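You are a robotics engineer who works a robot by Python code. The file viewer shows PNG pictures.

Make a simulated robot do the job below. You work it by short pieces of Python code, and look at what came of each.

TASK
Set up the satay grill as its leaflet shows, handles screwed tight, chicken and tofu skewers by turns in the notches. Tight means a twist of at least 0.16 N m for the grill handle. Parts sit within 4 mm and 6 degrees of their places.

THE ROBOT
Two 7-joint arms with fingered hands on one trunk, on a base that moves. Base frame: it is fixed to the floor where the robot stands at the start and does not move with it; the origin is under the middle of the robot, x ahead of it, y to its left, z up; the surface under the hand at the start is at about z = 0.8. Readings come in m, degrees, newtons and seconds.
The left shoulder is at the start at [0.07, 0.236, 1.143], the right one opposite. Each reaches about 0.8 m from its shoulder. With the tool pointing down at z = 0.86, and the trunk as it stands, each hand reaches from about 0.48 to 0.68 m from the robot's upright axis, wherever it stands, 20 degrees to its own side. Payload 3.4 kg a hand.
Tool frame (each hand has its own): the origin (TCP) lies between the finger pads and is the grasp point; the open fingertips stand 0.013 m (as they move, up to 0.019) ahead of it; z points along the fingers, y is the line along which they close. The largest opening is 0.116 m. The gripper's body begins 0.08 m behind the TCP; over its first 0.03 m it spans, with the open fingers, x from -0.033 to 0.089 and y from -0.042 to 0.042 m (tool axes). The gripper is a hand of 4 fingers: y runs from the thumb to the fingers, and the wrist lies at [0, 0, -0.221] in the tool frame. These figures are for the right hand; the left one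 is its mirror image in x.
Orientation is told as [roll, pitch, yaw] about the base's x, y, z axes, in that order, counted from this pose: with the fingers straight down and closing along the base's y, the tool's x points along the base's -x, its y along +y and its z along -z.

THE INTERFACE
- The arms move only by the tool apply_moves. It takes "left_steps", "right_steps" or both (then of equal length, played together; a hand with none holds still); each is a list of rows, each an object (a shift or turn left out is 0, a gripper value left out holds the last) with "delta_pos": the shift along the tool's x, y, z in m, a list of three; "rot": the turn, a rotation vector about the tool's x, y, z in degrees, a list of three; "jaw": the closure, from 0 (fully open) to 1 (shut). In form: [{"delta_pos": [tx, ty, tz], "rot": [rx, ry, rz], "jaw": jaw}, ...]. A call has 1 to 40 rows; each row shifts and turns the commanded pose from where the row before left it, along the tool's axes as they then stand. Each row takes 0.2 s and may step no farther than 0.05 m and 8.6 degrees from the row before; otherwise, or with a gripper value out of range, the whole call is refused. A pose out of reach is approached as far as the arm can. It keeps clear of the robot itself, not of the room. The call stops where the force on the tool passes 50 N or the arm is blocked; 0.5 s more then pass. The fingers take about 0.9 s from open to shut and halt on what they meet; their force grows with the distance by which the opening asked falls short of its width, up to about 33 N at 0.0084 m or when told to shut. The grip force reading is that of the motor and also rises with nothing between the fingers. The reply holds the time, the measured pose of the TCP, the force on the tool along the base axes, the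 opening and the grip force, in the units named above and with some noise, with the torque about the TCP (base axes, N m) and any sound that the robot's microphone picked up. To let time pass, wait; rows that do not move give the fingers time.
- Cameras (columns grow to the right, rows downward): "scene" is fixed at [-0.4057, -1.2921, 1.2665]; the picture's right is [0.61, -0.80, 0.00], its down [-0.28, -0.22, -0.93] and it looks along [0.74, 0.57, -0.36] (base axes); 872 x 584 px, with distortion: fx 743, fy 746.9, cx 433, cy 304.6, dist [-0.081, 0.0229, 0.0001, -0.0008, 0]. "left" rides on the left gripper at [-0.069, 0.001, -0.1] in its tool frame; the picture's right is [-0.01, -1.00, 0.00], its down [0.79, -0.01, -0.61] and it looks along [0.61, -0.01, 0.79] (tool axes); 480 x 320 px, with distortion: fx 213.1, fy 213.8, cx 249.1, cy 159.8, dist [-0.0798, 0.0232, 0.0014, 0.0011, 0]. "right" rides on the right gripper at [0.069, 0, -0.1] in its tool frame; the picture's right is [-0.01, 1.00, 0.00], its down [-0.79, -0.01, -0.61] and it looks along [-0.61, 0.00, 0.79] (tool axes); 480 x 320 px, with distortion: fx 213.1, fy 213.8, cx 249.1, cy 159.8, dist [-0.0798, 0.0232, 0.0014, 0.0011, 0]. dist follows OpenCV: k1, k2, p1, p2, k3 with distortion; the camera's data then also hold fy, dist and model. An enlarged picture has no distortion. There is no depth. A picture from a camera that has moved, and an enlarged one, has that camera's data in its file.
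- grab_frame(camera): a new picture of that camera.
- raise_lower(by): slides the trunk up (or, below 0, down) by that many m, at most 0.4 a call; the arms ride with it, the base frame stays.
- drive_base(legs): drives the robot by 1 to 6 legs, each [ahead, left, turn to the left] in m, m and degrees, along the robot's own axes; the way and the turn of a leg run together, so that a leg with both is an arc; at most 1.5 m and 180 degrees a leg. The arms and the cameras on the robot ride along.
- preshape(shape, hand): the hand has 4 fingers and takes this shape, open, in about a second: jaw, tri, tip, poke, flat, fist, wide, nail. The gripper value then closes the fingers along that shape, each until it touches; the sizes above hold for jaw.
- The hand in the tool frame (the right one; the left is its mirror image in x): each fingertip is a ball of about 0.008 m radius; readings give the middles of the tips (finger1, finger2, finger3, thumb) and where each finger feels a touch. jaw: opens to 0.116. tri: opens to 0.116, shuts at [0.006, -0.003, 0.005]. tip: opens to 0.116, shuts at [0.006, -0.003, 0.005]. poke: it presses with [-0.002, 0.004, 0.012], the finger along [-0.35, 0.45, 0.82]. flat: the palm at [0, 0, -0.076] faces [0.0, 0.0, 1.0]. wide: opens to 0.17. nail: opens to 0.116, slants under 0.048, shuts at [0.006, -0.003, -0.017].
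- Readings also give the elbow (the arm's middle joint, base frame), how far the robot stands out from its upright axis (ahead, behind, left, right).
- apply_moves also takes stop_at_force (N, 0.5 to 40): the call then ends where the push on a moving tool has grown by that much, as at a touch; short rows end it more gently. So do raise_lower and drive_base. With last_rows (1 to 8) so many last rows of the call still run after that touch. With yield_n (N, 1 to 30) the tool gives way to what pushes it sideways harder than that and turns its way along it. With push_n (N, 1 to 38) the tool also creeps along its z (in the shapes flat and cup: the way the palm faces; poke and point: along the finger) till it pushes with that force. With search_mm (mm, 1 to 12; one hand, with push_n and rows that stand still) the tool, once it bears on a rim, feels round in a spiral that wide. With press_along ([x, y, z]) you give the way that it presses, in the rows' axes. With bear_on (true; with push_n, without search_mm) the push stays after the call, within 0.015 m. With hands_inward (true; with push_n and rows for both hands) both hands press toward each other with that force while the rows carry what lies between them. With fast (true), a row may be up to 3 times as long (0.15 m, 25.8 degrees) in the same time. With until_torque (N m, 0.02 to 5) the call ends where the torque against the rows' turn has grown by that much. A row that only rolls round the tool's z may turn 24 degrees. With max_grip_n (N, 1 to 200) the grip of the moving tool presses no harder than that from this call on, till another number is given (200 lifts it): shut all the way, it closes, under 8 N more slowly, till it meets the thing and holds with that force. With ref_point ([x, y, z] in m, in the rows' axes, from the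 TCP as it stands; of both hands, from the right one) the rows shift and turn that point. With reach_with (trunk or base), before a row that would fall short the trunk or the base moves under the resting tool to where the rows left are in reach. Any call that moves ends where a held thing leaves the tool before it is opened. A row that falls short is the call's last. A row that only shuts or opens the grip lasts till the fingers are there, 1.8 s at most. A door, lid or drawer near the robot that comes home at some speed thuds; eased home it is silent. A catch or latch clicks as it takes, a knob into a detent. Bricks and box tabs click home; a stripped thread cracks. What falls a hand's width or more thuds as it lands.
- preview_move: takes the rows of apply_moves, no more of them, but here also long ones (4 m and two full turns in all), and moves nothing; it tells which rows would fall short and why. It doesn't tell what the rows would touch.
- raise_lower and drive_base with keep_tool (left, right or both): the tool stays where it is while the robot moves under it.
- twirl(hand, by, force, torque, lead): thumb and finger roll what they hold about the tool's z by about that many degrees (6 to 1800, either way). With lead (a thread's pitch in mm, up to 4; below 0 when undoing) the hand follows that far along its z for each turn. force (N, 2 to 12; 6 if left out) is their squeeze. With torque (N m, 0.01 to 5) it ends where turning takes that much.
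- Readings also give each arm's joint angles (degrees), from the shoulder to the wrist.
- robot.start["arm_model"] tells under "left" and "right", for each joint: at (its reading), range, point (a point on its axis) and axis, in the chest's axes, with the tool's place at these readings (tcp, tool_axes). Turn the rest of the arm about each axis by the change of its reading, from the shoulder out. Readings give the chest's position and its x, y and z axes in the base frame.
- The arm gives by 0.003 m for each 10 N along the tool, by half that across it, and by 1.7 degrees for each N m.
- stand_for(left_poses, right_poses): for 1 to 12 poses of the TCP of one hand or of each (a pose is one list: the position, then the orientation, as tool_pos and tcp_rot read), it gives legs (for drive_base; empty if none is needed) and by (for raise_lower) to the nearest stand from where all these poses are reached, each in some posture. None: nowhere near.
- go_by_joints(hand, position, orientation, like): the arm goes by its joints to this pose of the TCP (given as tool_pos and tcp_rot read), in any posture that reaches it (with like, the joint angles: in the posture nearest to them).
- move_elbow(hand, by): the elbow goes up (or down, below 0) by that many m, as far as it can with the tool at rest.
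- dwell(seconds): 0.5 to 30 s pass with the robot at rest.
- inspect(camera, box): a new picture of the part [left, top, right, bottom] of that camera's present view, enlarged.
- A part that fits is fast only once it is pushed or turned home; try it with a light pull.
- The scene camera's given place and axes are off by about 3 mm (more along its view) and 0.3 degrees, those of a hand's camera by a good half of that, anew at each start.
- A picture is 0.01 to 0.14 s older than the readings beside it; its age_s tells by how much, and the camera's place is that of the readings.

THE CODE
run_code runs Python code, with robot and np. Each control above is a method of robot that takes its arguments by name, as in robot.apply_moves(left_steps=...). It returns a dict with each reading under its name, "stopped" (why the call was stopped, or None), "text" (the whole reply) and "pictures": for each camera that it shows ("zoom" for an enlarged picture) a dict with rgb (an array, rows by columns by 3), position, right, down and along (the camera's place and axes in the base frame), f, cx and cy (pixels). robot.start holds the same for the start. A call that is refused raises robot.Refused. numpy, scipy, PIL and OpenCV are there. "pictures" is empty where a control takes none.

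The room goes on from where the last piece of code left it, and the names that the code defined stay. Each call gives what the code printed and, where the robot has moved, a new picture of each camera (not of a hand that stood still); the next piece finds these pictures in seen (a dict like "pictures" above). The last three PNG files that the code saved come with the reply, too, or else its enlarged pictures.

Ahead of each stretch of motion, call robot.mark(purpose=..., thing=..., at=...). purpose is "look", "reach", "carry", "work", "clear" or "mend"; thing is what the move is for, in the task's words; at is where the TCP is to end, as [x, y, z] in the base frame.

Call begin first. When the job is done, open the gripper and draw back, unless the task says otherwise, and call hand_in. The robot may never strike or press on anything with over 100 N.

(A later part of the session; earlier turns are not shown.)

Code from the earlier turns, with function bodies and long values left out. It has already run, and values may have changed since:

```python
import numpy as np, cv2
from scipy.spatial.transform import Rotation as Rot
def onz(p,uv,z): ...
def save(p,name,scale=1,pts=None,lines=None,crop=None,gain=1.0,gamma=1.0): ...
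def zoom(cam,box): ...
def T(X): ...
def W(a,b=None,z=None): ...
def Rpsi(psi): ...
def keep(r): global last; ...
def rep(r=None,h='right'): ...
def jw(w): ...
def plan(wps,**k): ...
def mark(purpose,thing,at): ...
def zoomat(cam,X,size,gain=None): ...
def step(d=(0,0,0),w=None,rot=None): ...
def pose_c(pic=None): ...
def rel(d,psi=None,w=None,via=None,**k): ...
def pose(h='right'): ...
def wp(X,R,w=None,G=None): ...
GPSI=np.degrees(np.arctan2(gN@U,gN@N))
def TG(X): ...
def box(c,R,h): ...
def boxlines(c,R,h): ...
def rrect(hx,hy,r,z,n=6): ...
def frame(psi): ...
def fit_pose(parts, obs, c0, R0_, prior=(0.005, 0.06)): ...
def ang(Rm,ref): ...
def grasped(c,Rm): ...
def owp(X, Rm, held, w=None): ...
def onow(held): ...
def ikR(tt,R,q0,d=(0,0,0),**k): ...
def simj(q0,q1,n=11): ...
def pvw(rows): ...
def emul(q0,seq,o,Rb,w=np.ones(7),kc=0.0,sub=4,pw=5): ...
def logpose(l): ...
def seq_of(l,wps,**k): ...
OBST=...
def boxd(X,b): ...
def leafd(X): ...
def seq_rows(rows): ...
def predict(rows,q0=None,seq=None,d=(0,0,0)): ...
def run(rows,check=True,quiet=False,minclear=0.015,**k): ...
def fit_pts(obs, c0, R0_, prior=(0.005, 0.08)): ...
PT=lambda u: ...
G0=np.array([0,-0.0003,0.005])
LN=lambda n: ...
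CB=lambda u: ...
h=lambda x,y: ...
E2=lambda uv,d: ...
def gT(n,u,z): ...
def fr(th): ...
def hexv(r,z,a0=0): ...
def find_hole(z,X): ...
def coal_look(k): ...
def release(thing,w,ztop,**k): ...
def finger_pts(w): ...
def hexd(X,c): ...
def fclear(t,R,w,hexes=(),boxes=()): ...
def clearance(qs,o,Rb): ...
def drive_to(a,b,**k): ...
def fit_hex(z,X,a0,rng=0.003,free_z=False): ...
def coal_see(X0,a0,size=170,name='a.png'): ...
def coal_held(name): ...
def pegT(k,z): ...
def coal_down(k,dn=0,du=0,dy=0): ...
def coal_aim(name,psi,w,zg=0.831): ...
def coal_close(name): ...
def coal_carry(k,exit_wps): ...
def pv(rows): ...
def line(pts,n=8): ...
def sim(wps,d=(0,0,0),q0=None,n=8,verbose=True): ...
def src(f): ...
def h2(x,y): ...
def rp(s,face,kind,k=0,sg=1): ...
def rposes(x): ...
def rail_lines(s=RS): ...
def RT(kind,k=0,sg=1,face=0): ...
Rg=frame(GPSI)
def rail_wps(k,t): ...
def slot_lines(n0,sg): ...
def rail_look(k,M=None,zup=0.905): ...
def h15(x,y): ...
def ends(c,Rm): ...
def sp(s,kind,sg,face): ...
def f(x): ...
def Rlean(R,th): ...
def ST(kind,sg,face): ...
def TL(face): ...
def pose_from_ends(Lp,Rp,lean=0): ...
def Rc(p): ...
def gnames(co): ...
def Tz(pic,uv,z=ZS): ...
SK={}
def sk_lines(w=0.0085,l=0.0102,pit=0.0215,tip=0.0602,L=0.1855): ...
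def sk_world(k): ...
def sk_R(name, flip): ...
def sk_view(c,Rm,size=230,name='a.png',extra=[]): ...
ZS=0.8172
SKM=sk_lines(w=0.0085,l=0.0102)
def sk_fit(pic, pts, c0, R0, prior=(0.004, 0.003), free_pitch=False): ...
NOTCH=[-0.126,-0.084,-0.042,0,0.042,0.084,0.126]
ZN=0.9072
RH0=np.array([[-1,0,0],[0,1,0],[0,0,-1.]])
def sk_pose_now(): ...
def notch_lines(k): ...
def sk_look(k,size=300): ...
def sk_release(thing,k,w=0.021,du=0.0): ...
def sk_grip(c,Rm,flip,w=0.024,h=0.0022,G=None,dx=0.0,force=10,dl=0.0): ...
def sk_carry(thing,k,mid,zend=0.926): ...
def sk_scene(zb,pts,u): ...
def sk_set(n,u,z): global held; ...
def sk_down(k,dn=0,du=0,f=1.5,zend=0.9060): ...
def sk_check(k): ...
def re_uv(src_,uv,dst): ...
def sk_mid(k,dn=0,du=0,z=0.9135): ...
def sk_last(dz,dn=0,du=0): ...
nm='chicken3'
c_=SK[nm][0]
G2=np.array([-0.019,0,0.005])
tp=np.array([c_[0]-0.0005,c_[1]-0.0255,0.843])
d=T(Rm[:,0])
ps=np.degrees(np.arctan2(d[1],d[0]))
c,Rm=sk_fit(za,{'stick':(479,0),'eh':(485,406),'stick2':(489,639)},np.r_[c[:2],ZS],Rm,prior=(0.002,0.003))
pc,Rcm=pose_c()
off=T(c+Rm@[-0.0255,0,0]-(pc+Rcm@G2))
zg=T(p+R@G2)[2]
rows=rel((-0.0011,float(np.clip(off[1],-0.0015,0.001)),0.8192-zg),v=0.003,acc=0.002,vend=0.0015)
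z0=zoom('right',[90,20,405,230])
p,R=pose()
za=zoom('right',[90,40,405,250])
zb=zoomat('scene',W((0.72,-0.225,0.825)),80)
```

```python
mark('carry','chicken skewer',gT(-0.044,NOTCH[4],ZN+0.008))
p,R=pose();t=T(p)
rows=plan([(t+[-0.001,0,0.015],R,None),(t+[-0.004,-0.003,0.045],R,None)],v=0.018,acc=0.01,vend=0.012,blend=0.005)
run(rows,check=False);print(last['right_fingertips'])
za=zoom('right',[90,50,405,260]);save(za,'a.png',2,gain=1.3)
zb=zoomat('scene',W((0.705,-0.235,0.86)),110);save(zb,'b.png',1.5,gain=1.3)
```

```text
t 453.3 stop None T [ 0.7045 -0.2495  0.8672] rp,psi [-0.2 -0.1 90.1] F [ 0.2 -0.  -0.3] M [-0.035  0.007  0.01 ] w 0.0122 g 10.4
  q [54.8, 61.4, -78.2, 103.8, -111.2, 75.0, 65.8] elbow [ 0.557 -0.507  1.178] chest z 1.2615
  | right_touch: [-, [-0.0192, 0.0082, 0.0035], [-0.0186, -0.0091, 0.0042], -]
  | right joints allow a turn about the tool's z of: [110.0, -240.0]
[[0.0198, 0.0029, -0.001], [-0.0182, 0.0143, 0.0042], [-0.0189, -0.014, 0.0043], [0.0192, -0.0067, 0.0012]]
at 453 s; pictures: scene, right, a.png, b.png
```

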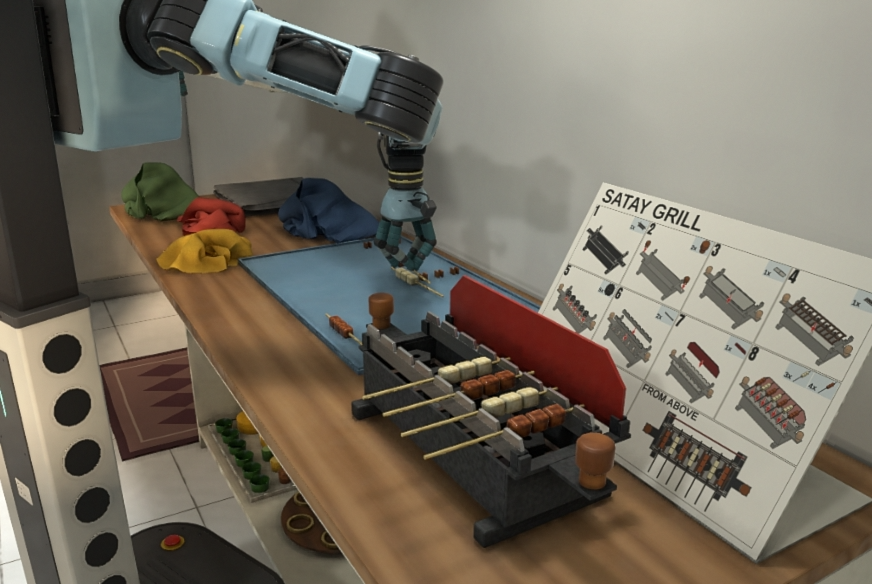

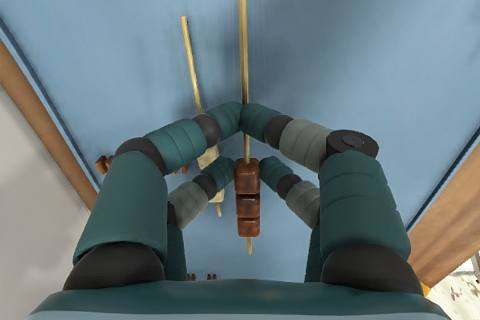

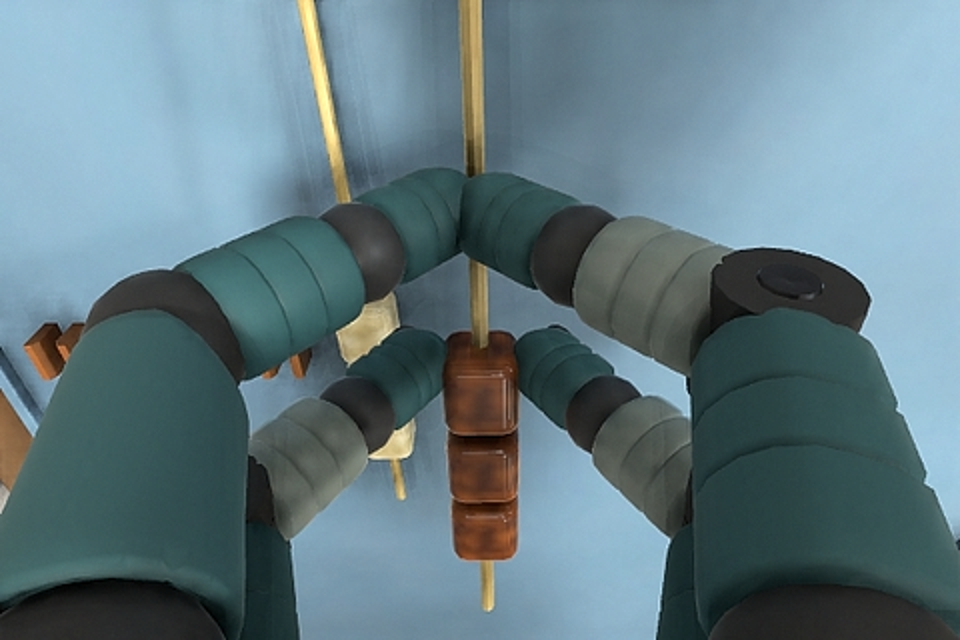

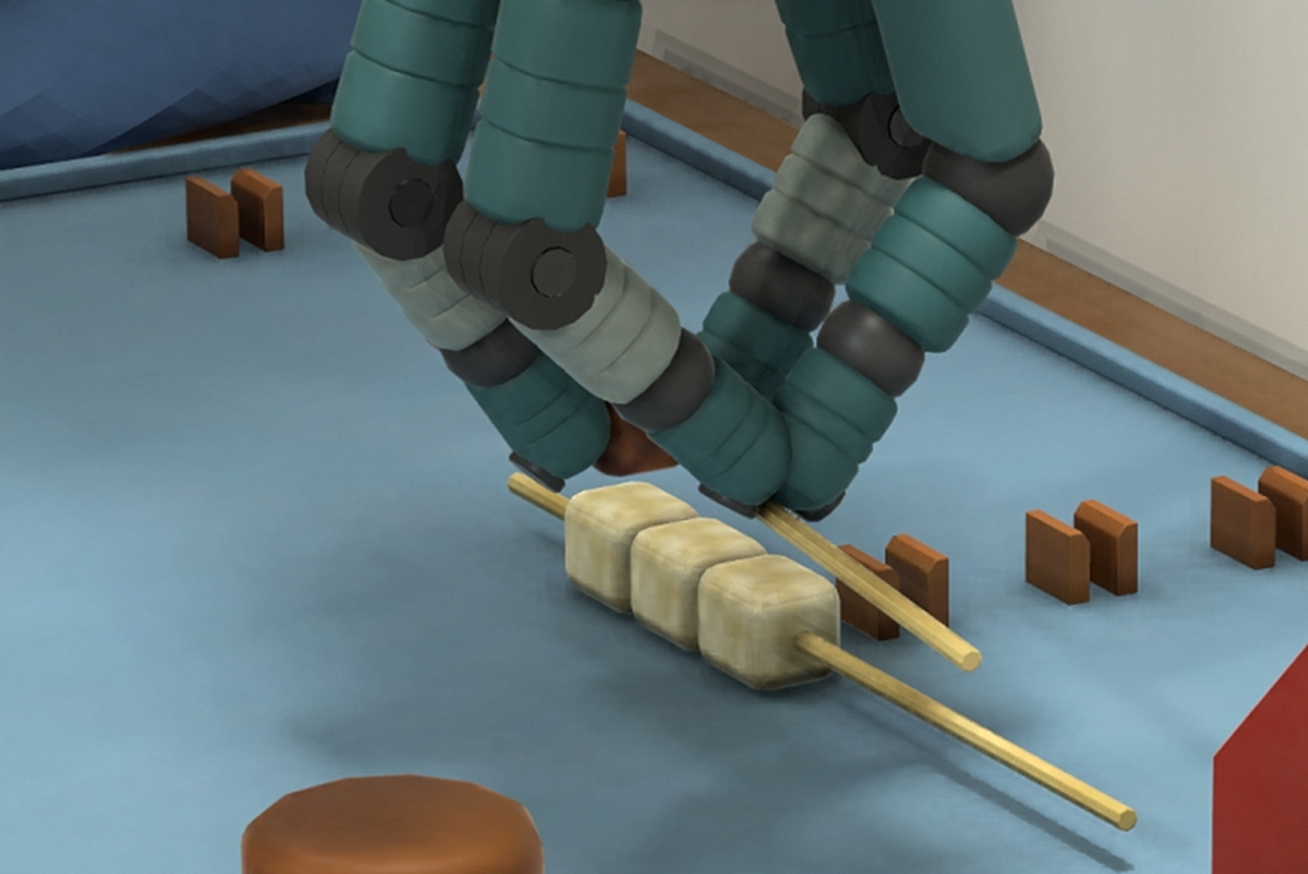

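```python
obs=[(za,((-0.11,0,0),(-0.05,0,0)),h2(471,0)),(za,(-0.032,0,0.0017),h2(481,347)),(za,(0.0602,0,0.0017),h2(489,610)),(zb,(-0.1253,0,0),h15(971,660)),(zb,((-0.12,0,0),(-0.07,0,0)),h15(770,513))]
p,R=pose_c()
R0=R@RH0@Rot.from_euler('y',-4,degrees=True).as_matrix();c0=p+R@[-0.019,0,0.006]+R0@[0.0255,0,0]
c,Rm=fit_pts(obs,c0,R0,prior=(0.001,0.02))
d=T(Rm[:,0]);print(T(c),'yaw %.2f pitch %.2f'%(np.degrees(np.arctan2(d[1],d[0])),np.degrees(np.arcsin(d[2]))))
held=grasped(c,Rm);print(held)
save(za,'a.png',2,lines=[c+L@Rm.T for L in SKM],gain=1.3)
t=T(pose()[0])
wps=[owp((0.70,-0.27,0.91),frame(80),held),owp((0.69,-0.40,0.975),frame(45),held),owp((0.655,-0.53,0.995),frame(12),held),owp(gT(0.035,NOTCH[4]+0.045,0.995),Rg,held),owp(gT(0.002,NOTCH[4]+0.004,0.976),Rg,held),owp(gT(0.001,NOTCH[4],0.927),Rg,held)]
rows=plan(wps,blend=0.018);print(len(rows),pv(rows));print(predict(rows)[1])
def sk_clear(rows):
    lo=9
    for p_,R_ in seq_rows(rows):
        X=T(p_+R_@held[0]+np.linspace(-0.125,0.06,12)[:,None]*(R_@held[1])[:,0]);lo=min(lo,min(boxd(X,OBST[o_]).min() for o_ in ('shield','hL','hR')),leafd(X).min())
    return lo
print(sk_clear(rows))
```

```text
res [ 1.   0.5  0.8 -0.1 -1.8  0.4  0.4 -0.5] sd [0.45 0.61 0.6 ] [0.56 1.16 0.25]
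[ 0.7055 -0.202   0.8646] yaw 90.68 pitch 5.25
(array([-0.0463, -0.0011,  0.0037]), array([[-0.9961,  0.0092,  0.088 ],
       [ 0.009 ,  1.    , -0.0021],
       [-0.088 , -0.0013, -0.9961]]))
20 every row is in reach
q [65, 139, -107, 108, -82, 58, 76] elbow [ 0.264 -0.595  1.334] err 0.0 clear {'rails': (0.087, 'palm'), 'shield': (0.096, 'palm'), 'table': (0.103, 'palm')}
0.014346238217947449
at 453 s; pictures: scene, a.png
```

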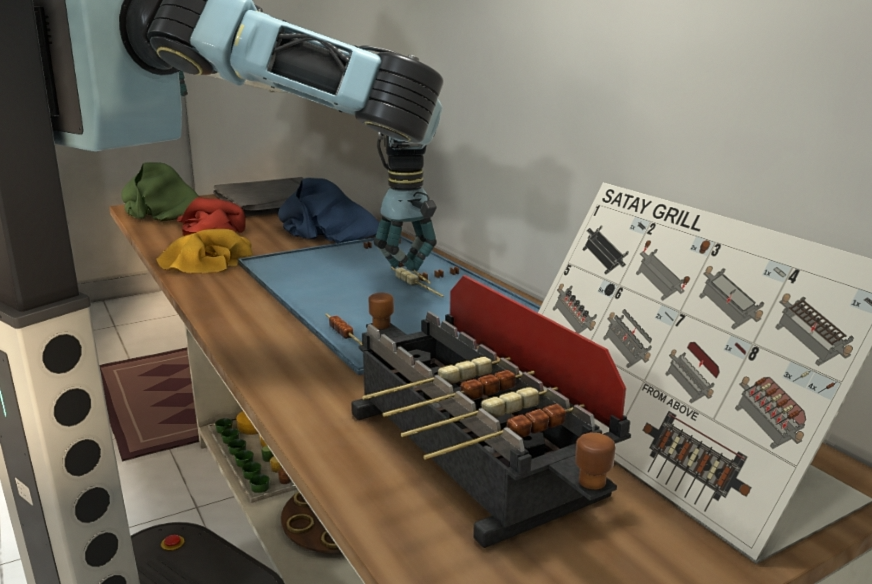

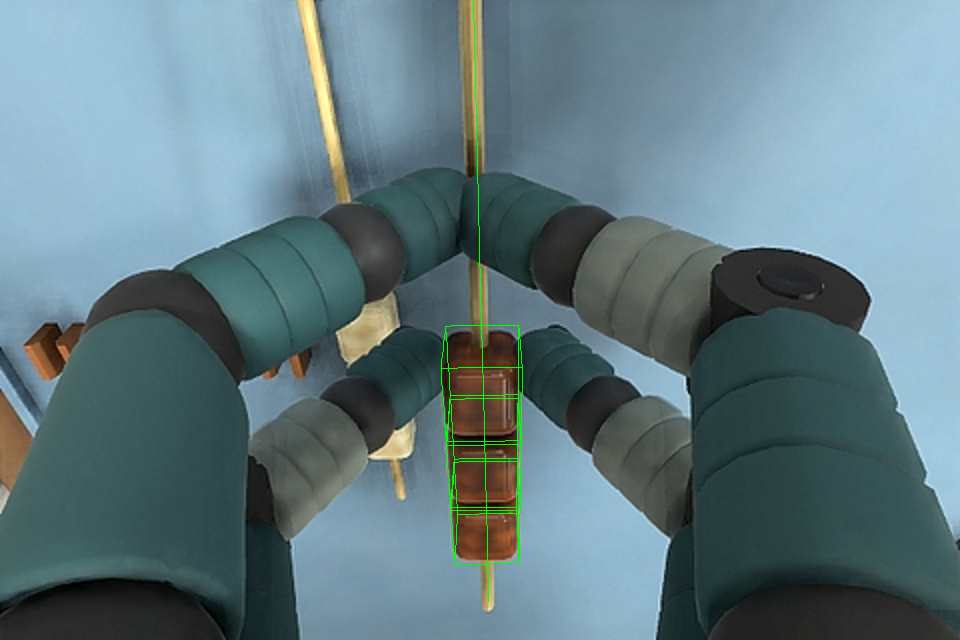

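```python
run(rows)
za,zb=sk_look(4)
```

```text
pred q [65, 139, -107, 108, -82, 58, 76] elbow [ 0.264 -0.595  1.334] err 0.0 clear {'rails': (0.087, 'palm'), 'shield': (0.096, 'palm'), 'table': (0.103, 'palm')}
t 458.4 stop None T [ 0.4762 -0.6911  0.9354] rp,psi [-0.1  5.2  0.2] F [ 0.5 -0.6 -0.1] M [0.024 0.021 0.01 ] w 0.0123 g 10.0
  q [68.2, 139.5, -107.5, 107.2, -83.2, 60.3, 75.6] elbow [ 0.261 -0.599  1.325] chest z 1.2623
  | right_touch: [-, [-0.0186, 0.0077, 0.0034], [-0.0186, -0.01, 0.0042], -]
  | right joints allow a turn about the tool's z of: [100.0, -240.0]
centre [  1.5  40.2 927.4] rot [0.  0.2 0.1]
at 458 s; pictures: scene, right, a.png, b.png
```

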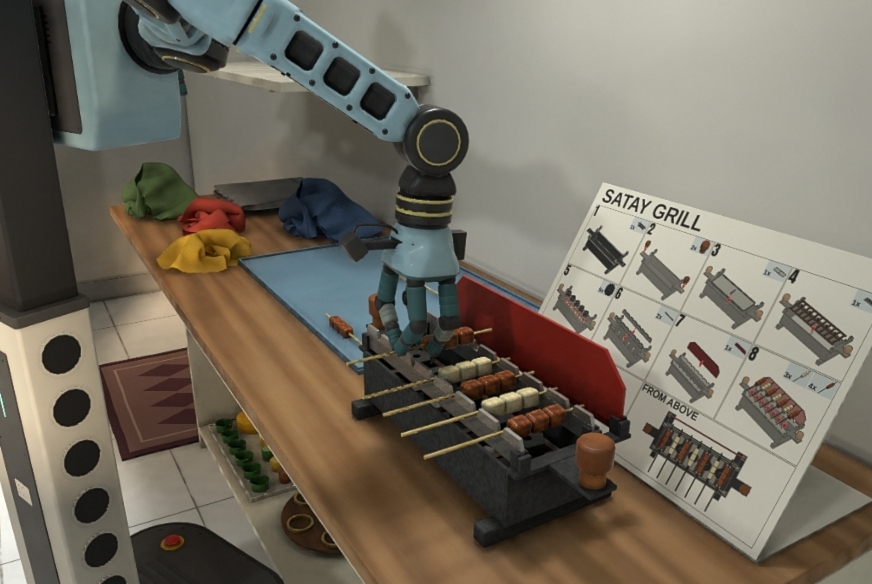

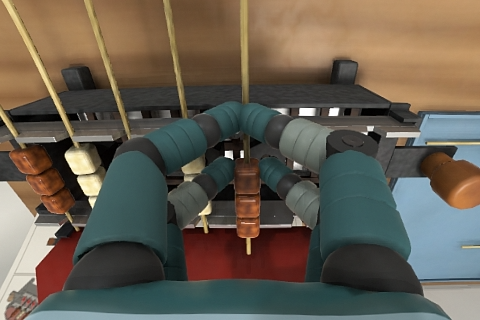

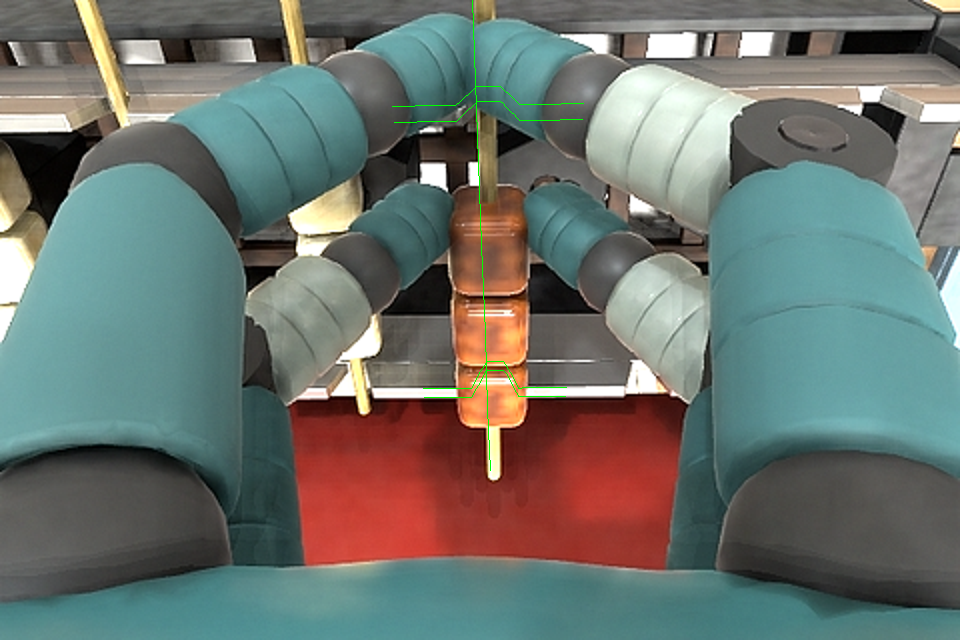

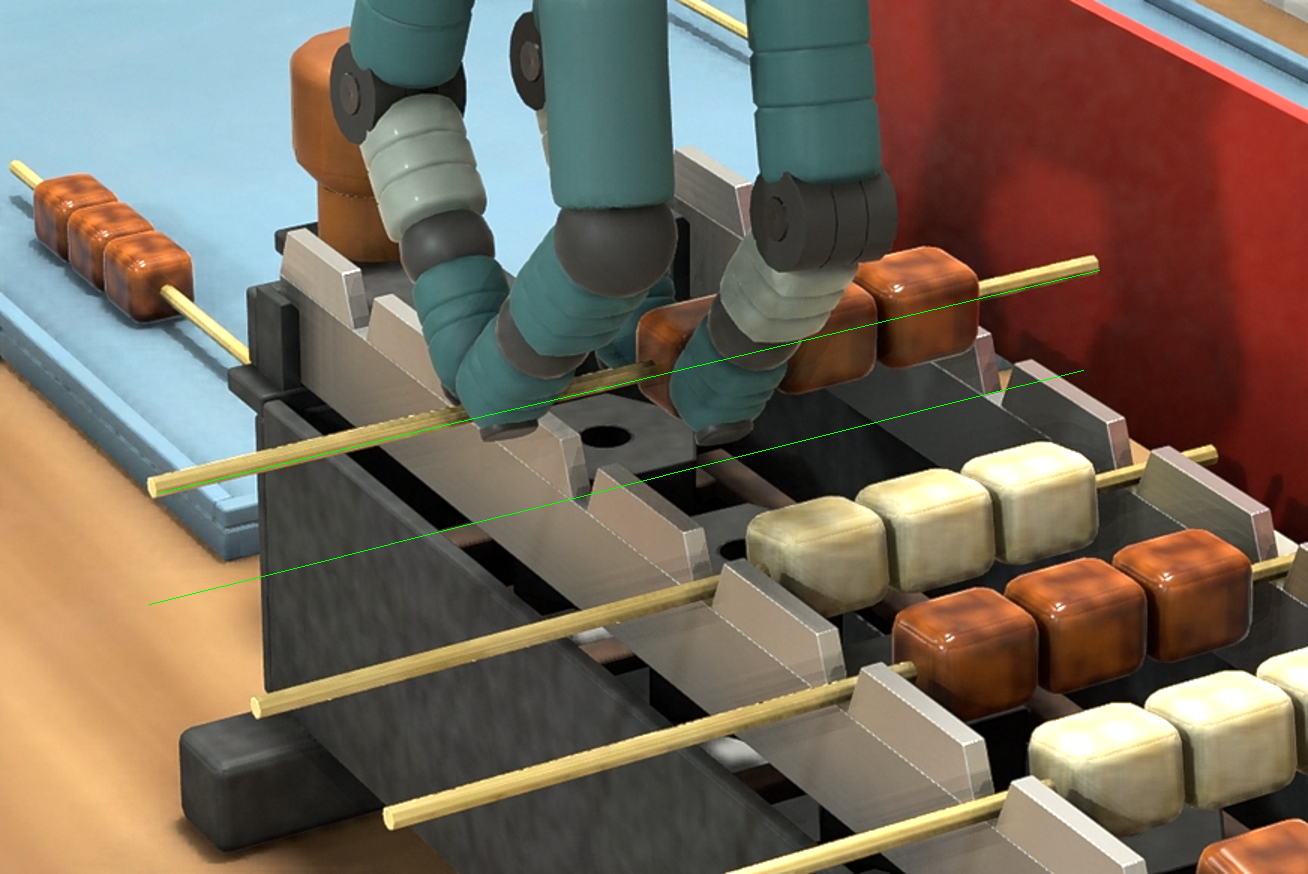

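```python
for uv,z in [((484,0),0.928),((488,203),0.9297),((494,479),0.9297)]: print((TG(onz(za,h2(*uv),z))*1000).round(1))
print('notch 84 back',(TG(onz(za,h2(640,366),0.9054))*1000).round(1),'front notch 0',(TG(onz(za,h2(120,103),0.9054))*1000).round(1))
nz=sk_scene(zb,{'end':(153,488)},0.0425);nz=sk_scene(zb,{'tip':(1096,263)},0.0412);nz=sk_scene(zb,{'eh':(648,372)},0.0418)
sk_set(1.7,41.6,927.8)
held=(held[0],pose()[1].T@frame(GPSI-0.4))
sk_mid(4,dn=0.0003,du=0.0)
za,zb=sk_look(4)
```

```text
[-70.5  42.1 928. ]
[-30.   41.9 929.7]
[ 61.9  41.5 929.7]
notch 84 back [ 44.   84.8 905.4] front notch 0 [-42.4 -41.5 905.4]
end n0 1.7 z 927.7
tip n0 1.3 z 928.4
eh n0 0.7 z 927.7
centre [  1.8  42.7 914.4] rot [ 0.   0.  -0.4]
at 460 s; pictures: scene, right, a.png, b.png
```

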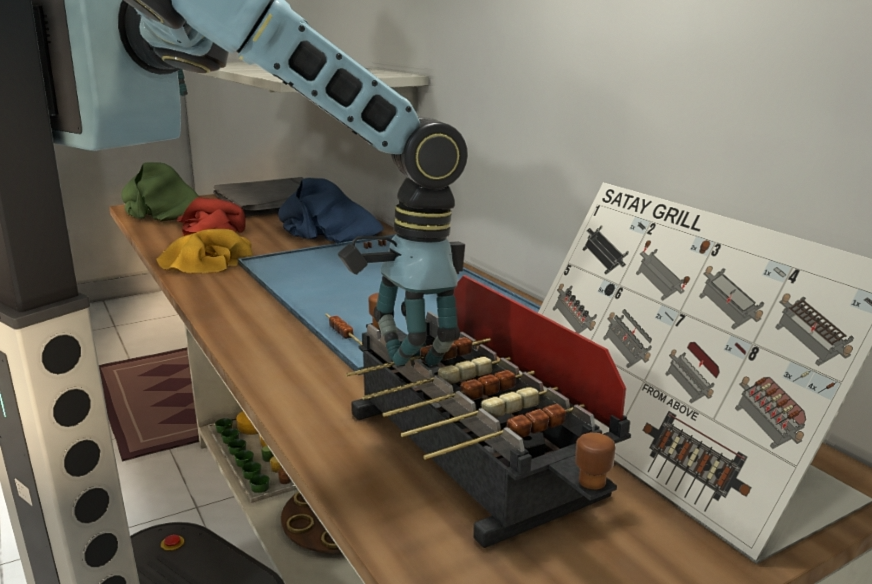

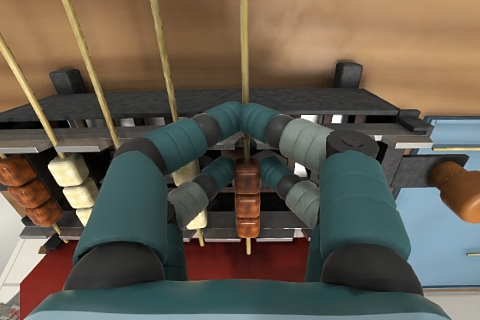

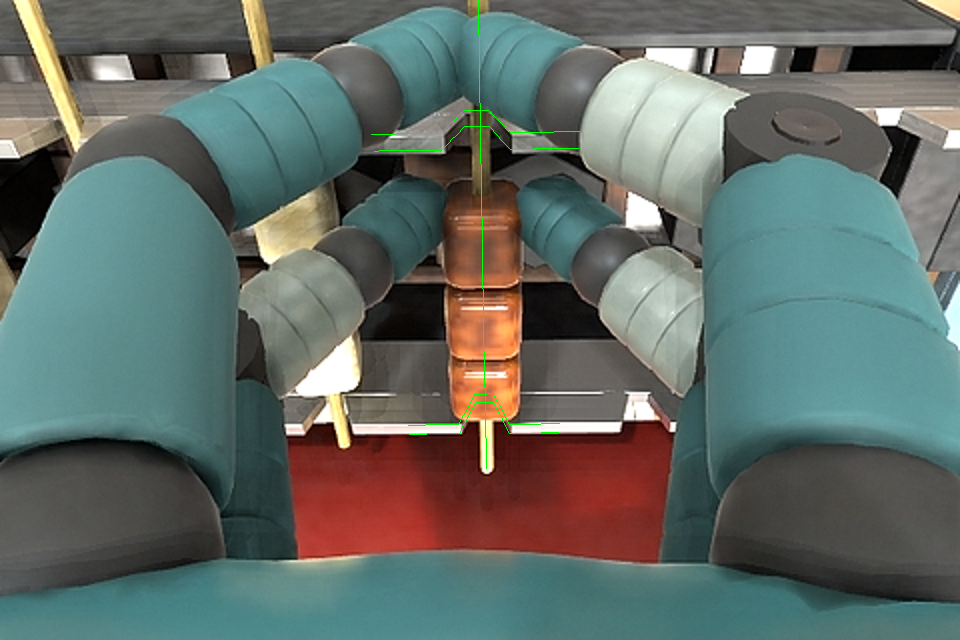

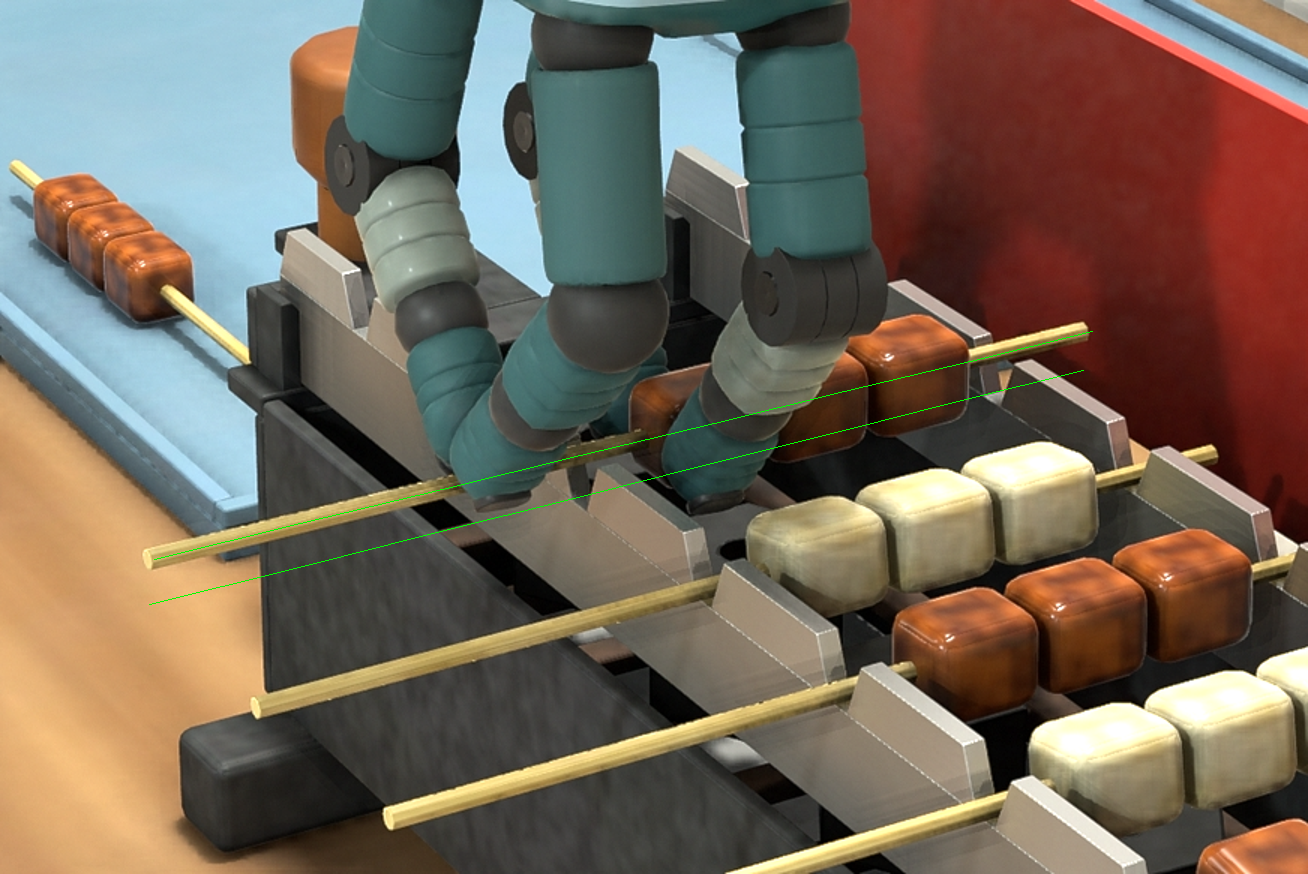

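```python
import inspect as _i
print(sk_pose_now())
print(SK)
```

```text
centre [  1.8  42.7 914.4] rot [ 0.   0.  -0.4]
(array([ 0.2197, -0.8365,  0.9144]), array([[ 0.9254,  0.379 , -0.    ],
       [-0.379 ,  0.9254, -0.0009],
       [-0.0003,  0.0008,  1.    ]]))
{'tofu3': (array([ 0.7177, -0.0506,  0.8175]), np.float64(-94.05879186460507)), 'tofu2': (array([ 0.7383, -0.1851,  0.8175]), np.float64(90.7290136371305)), 'chicken3': (array([ 0.7087, -0.2021,  0.8175]), np.float64(90.20141818185081)), 'tofu1': (array([ 0.6734, -0.2431,  0.8175]), np.float64(-89.70585531317533)), 'chicken2': (array([ 0.5377, -0.0444,  0.8175]), np.float64(-88.33094373800695)), 'chicken1': (array([ 0.5339, -0.3489,  0.8175]), np.float64(90.45904042433452)), 'chicken4': (array([ 0.7706, -0.4613,  0.8175]), np.float64(-0.06973219299897064))}
at 460 s; pictures: none, as the robot has not moved
```

```python
sk_last(0.0078,dn=-0.0008)
print(last['stopped']); c,Rm=sk_pose_now()
za,zb=sk_look(4)
```

```text
None
centre [  0.1  42.2 907.5] rot [ 0.  -0.  -0.4]
centre [  0.1  42.2 907.5] rot [ 0.  -0.  -0.4]
at 461 s; pictures: scene, right, a.png, b.png
```

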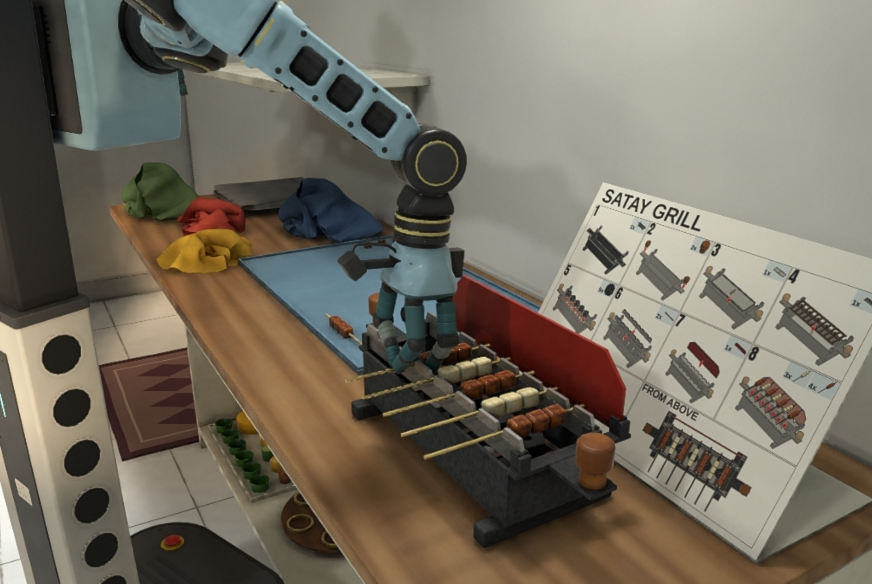

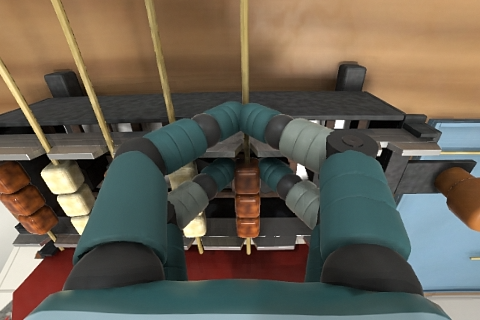

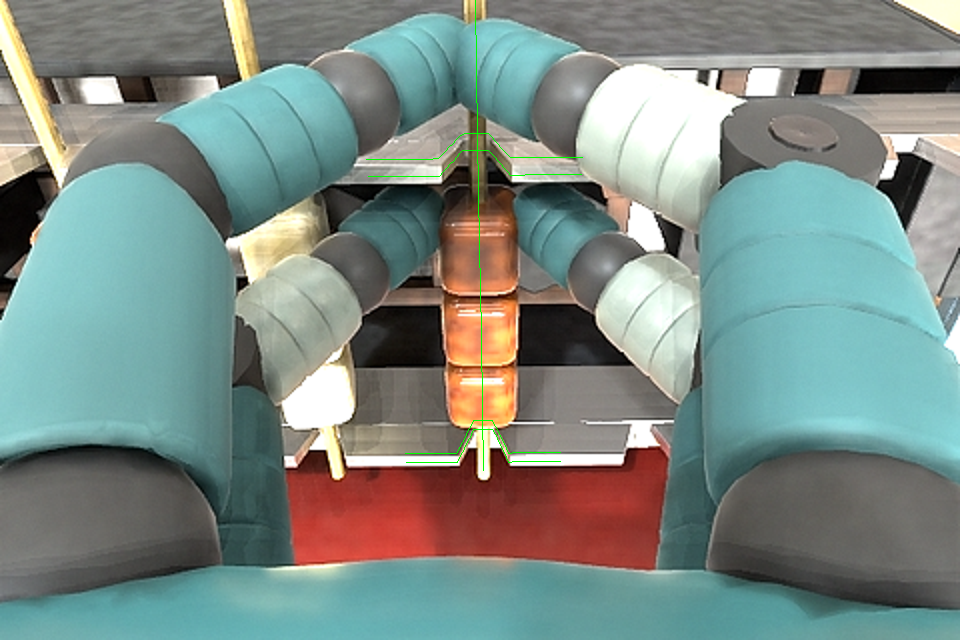

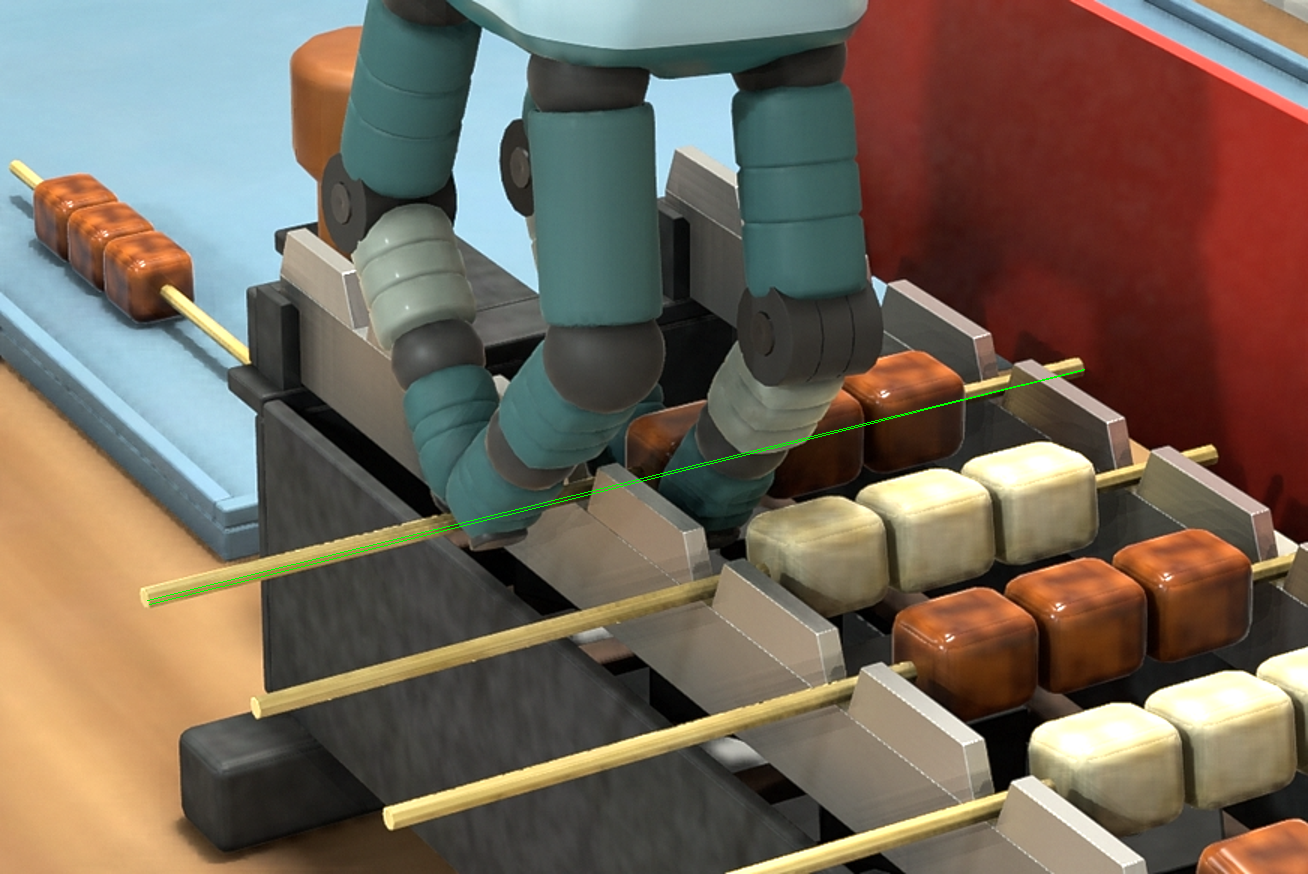

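```python
sk_release('chicken skewer',4,w=0.0205)
za,zb=sk_check(4)
```

```text
at 463 s; pictures: scene, right, a.png, b.png
```

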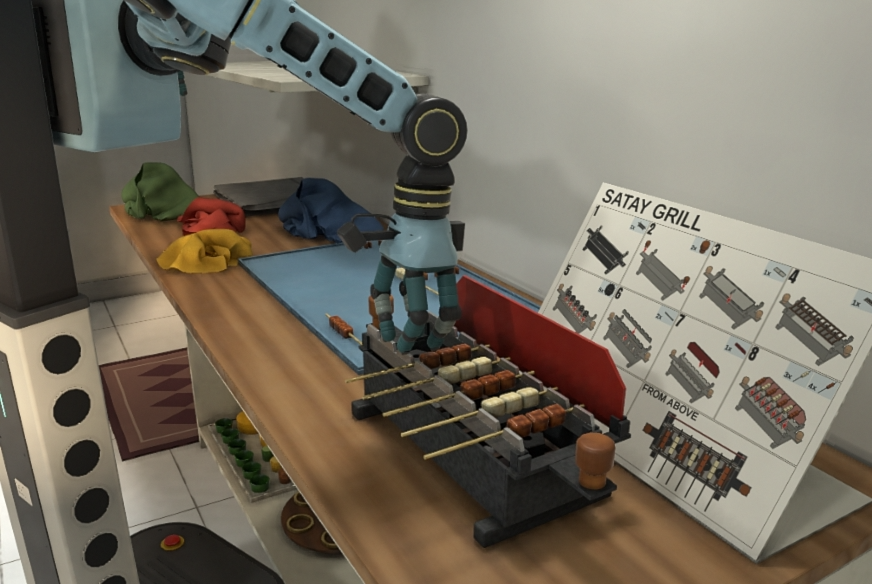

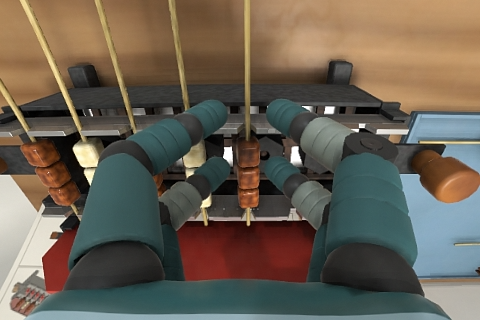

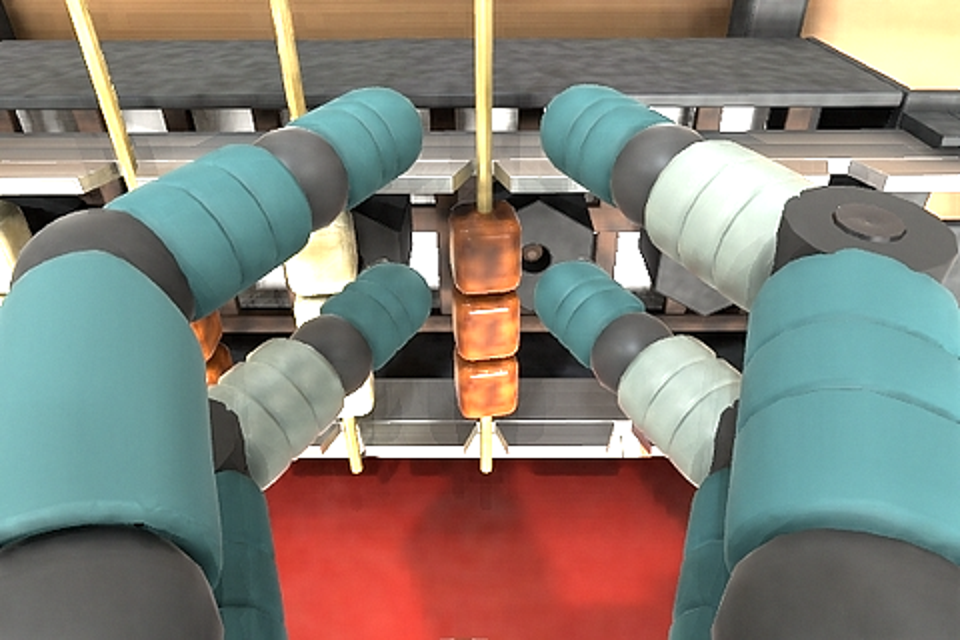

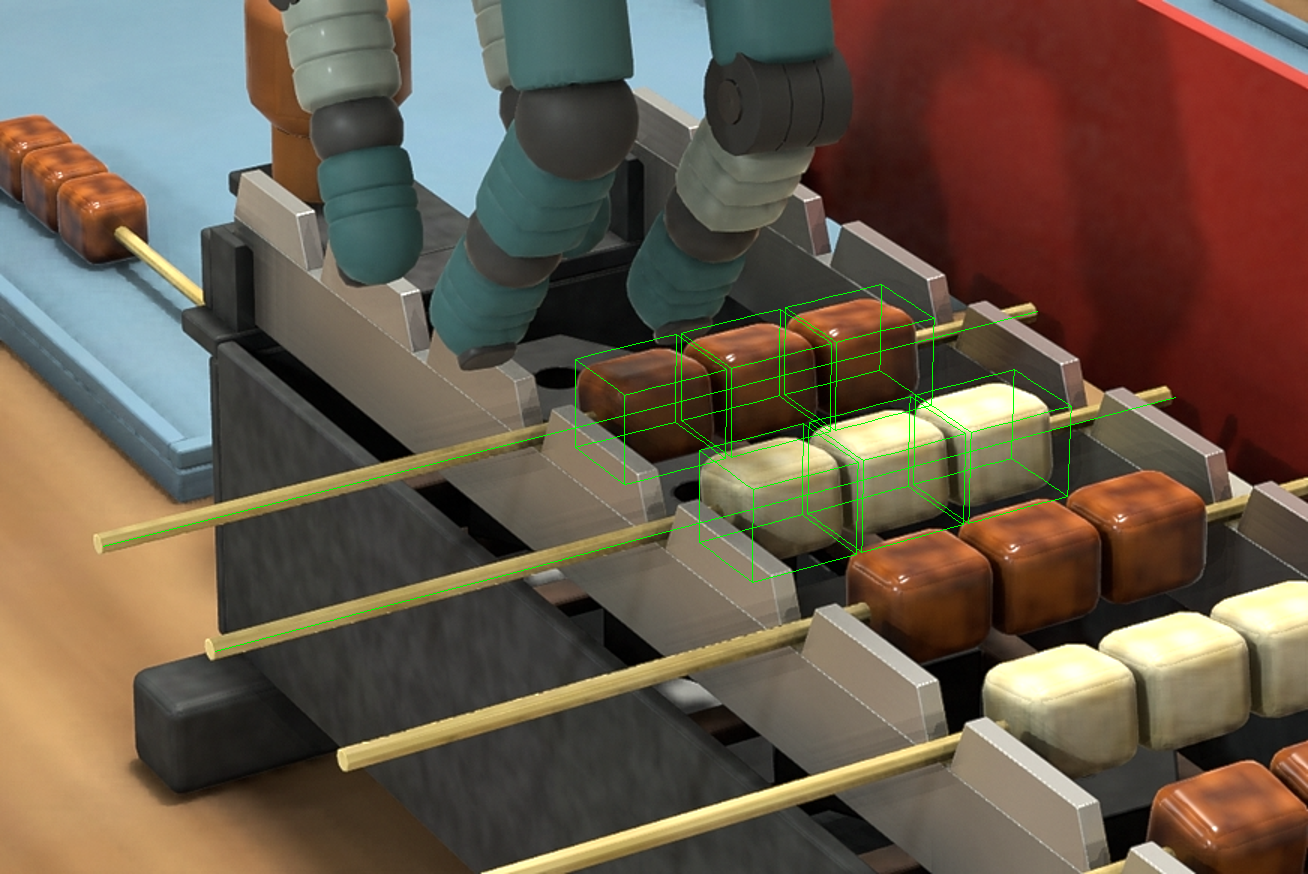

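```python
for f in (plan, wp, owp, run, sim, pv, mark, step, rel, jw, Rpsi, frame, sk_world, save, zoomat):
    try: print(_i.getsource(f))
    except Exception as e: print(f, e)
print(G0, T(pose()[0]), last['right_joints'] if 'right_joints' in last else list(last.keys()))
```

```text
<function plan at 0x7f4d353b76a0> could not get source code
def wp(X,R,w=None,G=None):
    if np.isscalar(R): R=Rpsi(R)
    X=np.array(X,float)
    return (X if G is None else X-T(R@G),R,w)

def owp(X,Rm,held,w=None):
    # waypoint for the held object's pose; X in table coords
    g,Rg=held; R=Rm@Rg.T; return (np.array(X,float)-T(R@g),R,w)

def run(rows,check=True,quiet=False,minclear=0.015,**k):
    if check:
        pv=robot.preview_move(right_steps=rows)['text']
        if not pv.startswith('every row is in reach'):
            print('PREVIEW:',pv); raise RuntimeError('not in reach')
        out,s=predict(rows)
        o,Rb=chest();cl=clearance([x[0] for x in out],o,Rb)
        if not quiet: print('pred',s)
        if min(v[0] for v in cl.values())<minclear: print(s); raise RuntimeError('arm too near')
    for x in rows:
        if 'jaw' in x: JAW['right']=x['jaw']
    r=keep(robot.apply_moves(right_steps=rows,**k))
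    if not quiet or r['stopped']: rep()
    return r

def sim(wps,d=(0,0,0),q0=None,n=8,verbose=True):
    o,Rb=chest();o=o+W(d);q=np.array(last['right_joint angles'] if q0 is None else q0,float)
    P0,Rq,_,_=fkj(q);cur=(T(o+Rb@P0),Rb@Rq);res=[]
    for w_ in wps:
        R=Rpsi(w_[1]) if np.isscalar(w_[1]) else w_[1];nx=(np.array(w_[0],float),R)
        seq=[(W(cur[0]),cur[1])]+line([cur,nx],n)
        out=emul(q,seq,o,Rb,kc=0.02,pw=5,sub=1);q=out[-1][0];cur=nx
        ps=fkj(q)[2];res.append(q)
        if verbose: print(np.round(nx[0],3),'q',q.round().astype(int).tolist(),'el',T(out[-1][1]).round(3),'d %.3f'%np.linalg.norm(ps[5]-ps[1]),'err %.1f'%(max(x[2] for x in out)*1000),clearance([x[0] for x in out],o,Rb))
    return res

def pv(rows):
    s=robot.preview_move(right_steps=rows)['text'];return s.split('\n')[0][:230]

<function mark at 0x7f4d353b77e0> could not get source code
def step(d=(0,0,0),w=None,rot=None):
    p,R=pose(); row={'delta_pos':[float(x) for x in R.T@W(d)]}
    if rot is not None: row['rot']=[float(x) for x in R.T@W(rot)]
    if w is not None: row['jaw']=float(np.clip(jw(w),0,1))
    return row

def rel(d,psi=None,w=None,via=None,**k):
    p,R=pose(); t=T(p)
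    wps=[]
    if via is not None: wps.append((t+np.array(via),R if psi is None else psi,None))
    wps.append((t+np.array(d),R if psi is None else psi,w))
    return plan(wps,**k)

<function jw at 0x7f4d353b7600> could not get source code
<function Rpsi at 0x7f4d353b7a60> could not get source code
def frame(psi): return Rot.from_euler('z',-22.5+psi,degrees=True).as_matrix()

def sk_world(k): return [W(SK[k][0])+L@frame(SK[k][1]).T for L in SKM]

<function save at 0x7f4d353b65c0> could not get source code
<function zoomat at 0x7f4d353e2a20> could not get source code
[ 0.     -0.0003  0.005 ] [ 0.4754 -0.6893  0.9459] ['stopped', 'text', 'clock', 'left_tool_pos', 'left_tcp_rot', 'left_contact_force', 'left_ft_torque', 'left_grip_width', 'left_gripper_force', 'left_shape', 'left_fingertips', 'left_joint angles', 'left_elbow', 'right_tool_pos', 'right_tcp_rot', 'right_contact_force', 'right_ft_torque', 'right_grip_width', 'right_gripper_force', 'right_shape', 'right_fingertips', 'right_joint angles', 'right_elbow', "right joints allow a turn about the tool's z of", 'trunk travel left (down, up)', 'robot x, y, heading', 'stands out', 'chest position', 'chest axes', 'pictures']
at 463 s; pictures: none, as the robot has not moved
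```

```python
nm='tofu2';c_=np.array([0.7385,-0.185,0.8175]);yw=91.0;ps=yw
t=T(pose()[0]);R=pose()[1]
gx=c_+T(frame(yw)@[-0.006,0,0])
wps=[(t+[0,0.004,0.035],R,None),wp((0.53,-0.61,1.0),12,0.024),wp((0.64,-0.50,1.0),32,0.024),wp((0.72,-0.28,0.92),76,0.024),wp((gx[0],gx[1],0.868),ps,0.024,G0),wp((gx[0],gx[1],0.845),ps,0.024,G0)]
rows=plan(wps,blend=0.025);print(len(rows),pv(rows));print(predict(rows)[1])
for p_,R_ in seq_rows(rows): print(T(p_).round(3),end=' ')
```

```text
20 every row is in reach
q [59, 47, -81, 87, -110, 75, 63] elbow [ 0.585 -0.442  1.158] err 0.0 clear {'table': (0.077, 'palm'), 'shield': (0.104, 'palm'), 'rails': (0.106, 'palm')}
[ 0.476 -0.69   0.946] [ 0.476 -0.689  0.956] [ 0.479 -0.682  0.978] [ 0.498 -0.655  0.988] [ 0.52  -0.625  0.996] [ 0.544 -0.597  1.   ] [ 0.571 -0.57   1.   ] [ 0.598 -0.543  1.   ] [ 0.625 -0.517  1.   ] [ 0.645 -0.487  0.994] [ 0.658 -0.453  0.982] [ 0.67 -0.42  0.97] [ 0.682 -0.386  0.958] [ 0.695 -0.352  0.946] [ 0.707 -0.319  0.933] [ 0.718 -0.285  0.921] [ 0.727 -0.252  0.905] [ 0.733 -0.219  0.887] [ 0.738 -0.196  0.873] [ 0.739 -0.192  0.857] [ 0.739 -0.192  0.85 ]
at 463 s; pictures: scene
```

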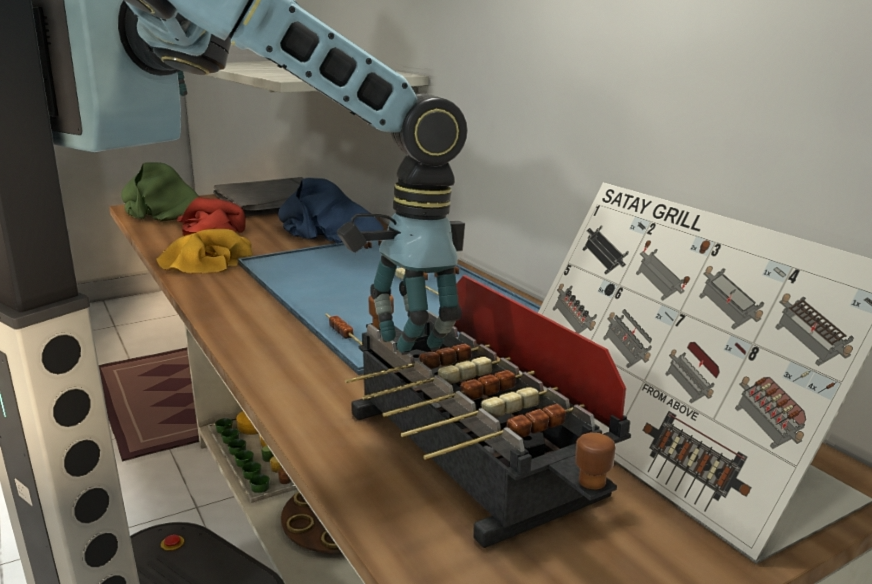

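```python
mark('reach','tofu skewer',(gx[0],gx[1],0.8245))
run(rows)
za=zoom('right',[60,0,435,250]); save(za,'a.png',2,lines=[W(c_)+L@frame(yw).T for L in SKM],gain=1.3);save(za,'b.png',2,gain=1.1)
```

```text
pred q [59, 47, -81, 87, -110, 75, 63] elbow [ 0.585 -0.442  1.158] err 0.0 clear {'table': (0.077, 'palm'), 'shield': (0.104, 'palm'), 'rails': (0.106, 'palm')}
t 468.0 stop None T [ 0.7416 -0.1919  0.8472] rp,psi [ 0.1 -0.1 90.8] F [-0.1 -0.3 -0.6] M [-0.022  0.002 -0.02 ] w 0.0243 g 0.1
  q [59.9, 46.7, -82.4, 87.1, -110.1, 74.6, 63.4] elbow [ 0.589 -0.443  1.158] chest z 1.2613
  | right joints allow a turn about the tool's z of: [110.0, -230.0]
at 468 s; pictures: scene, right, a.png, b.png
```

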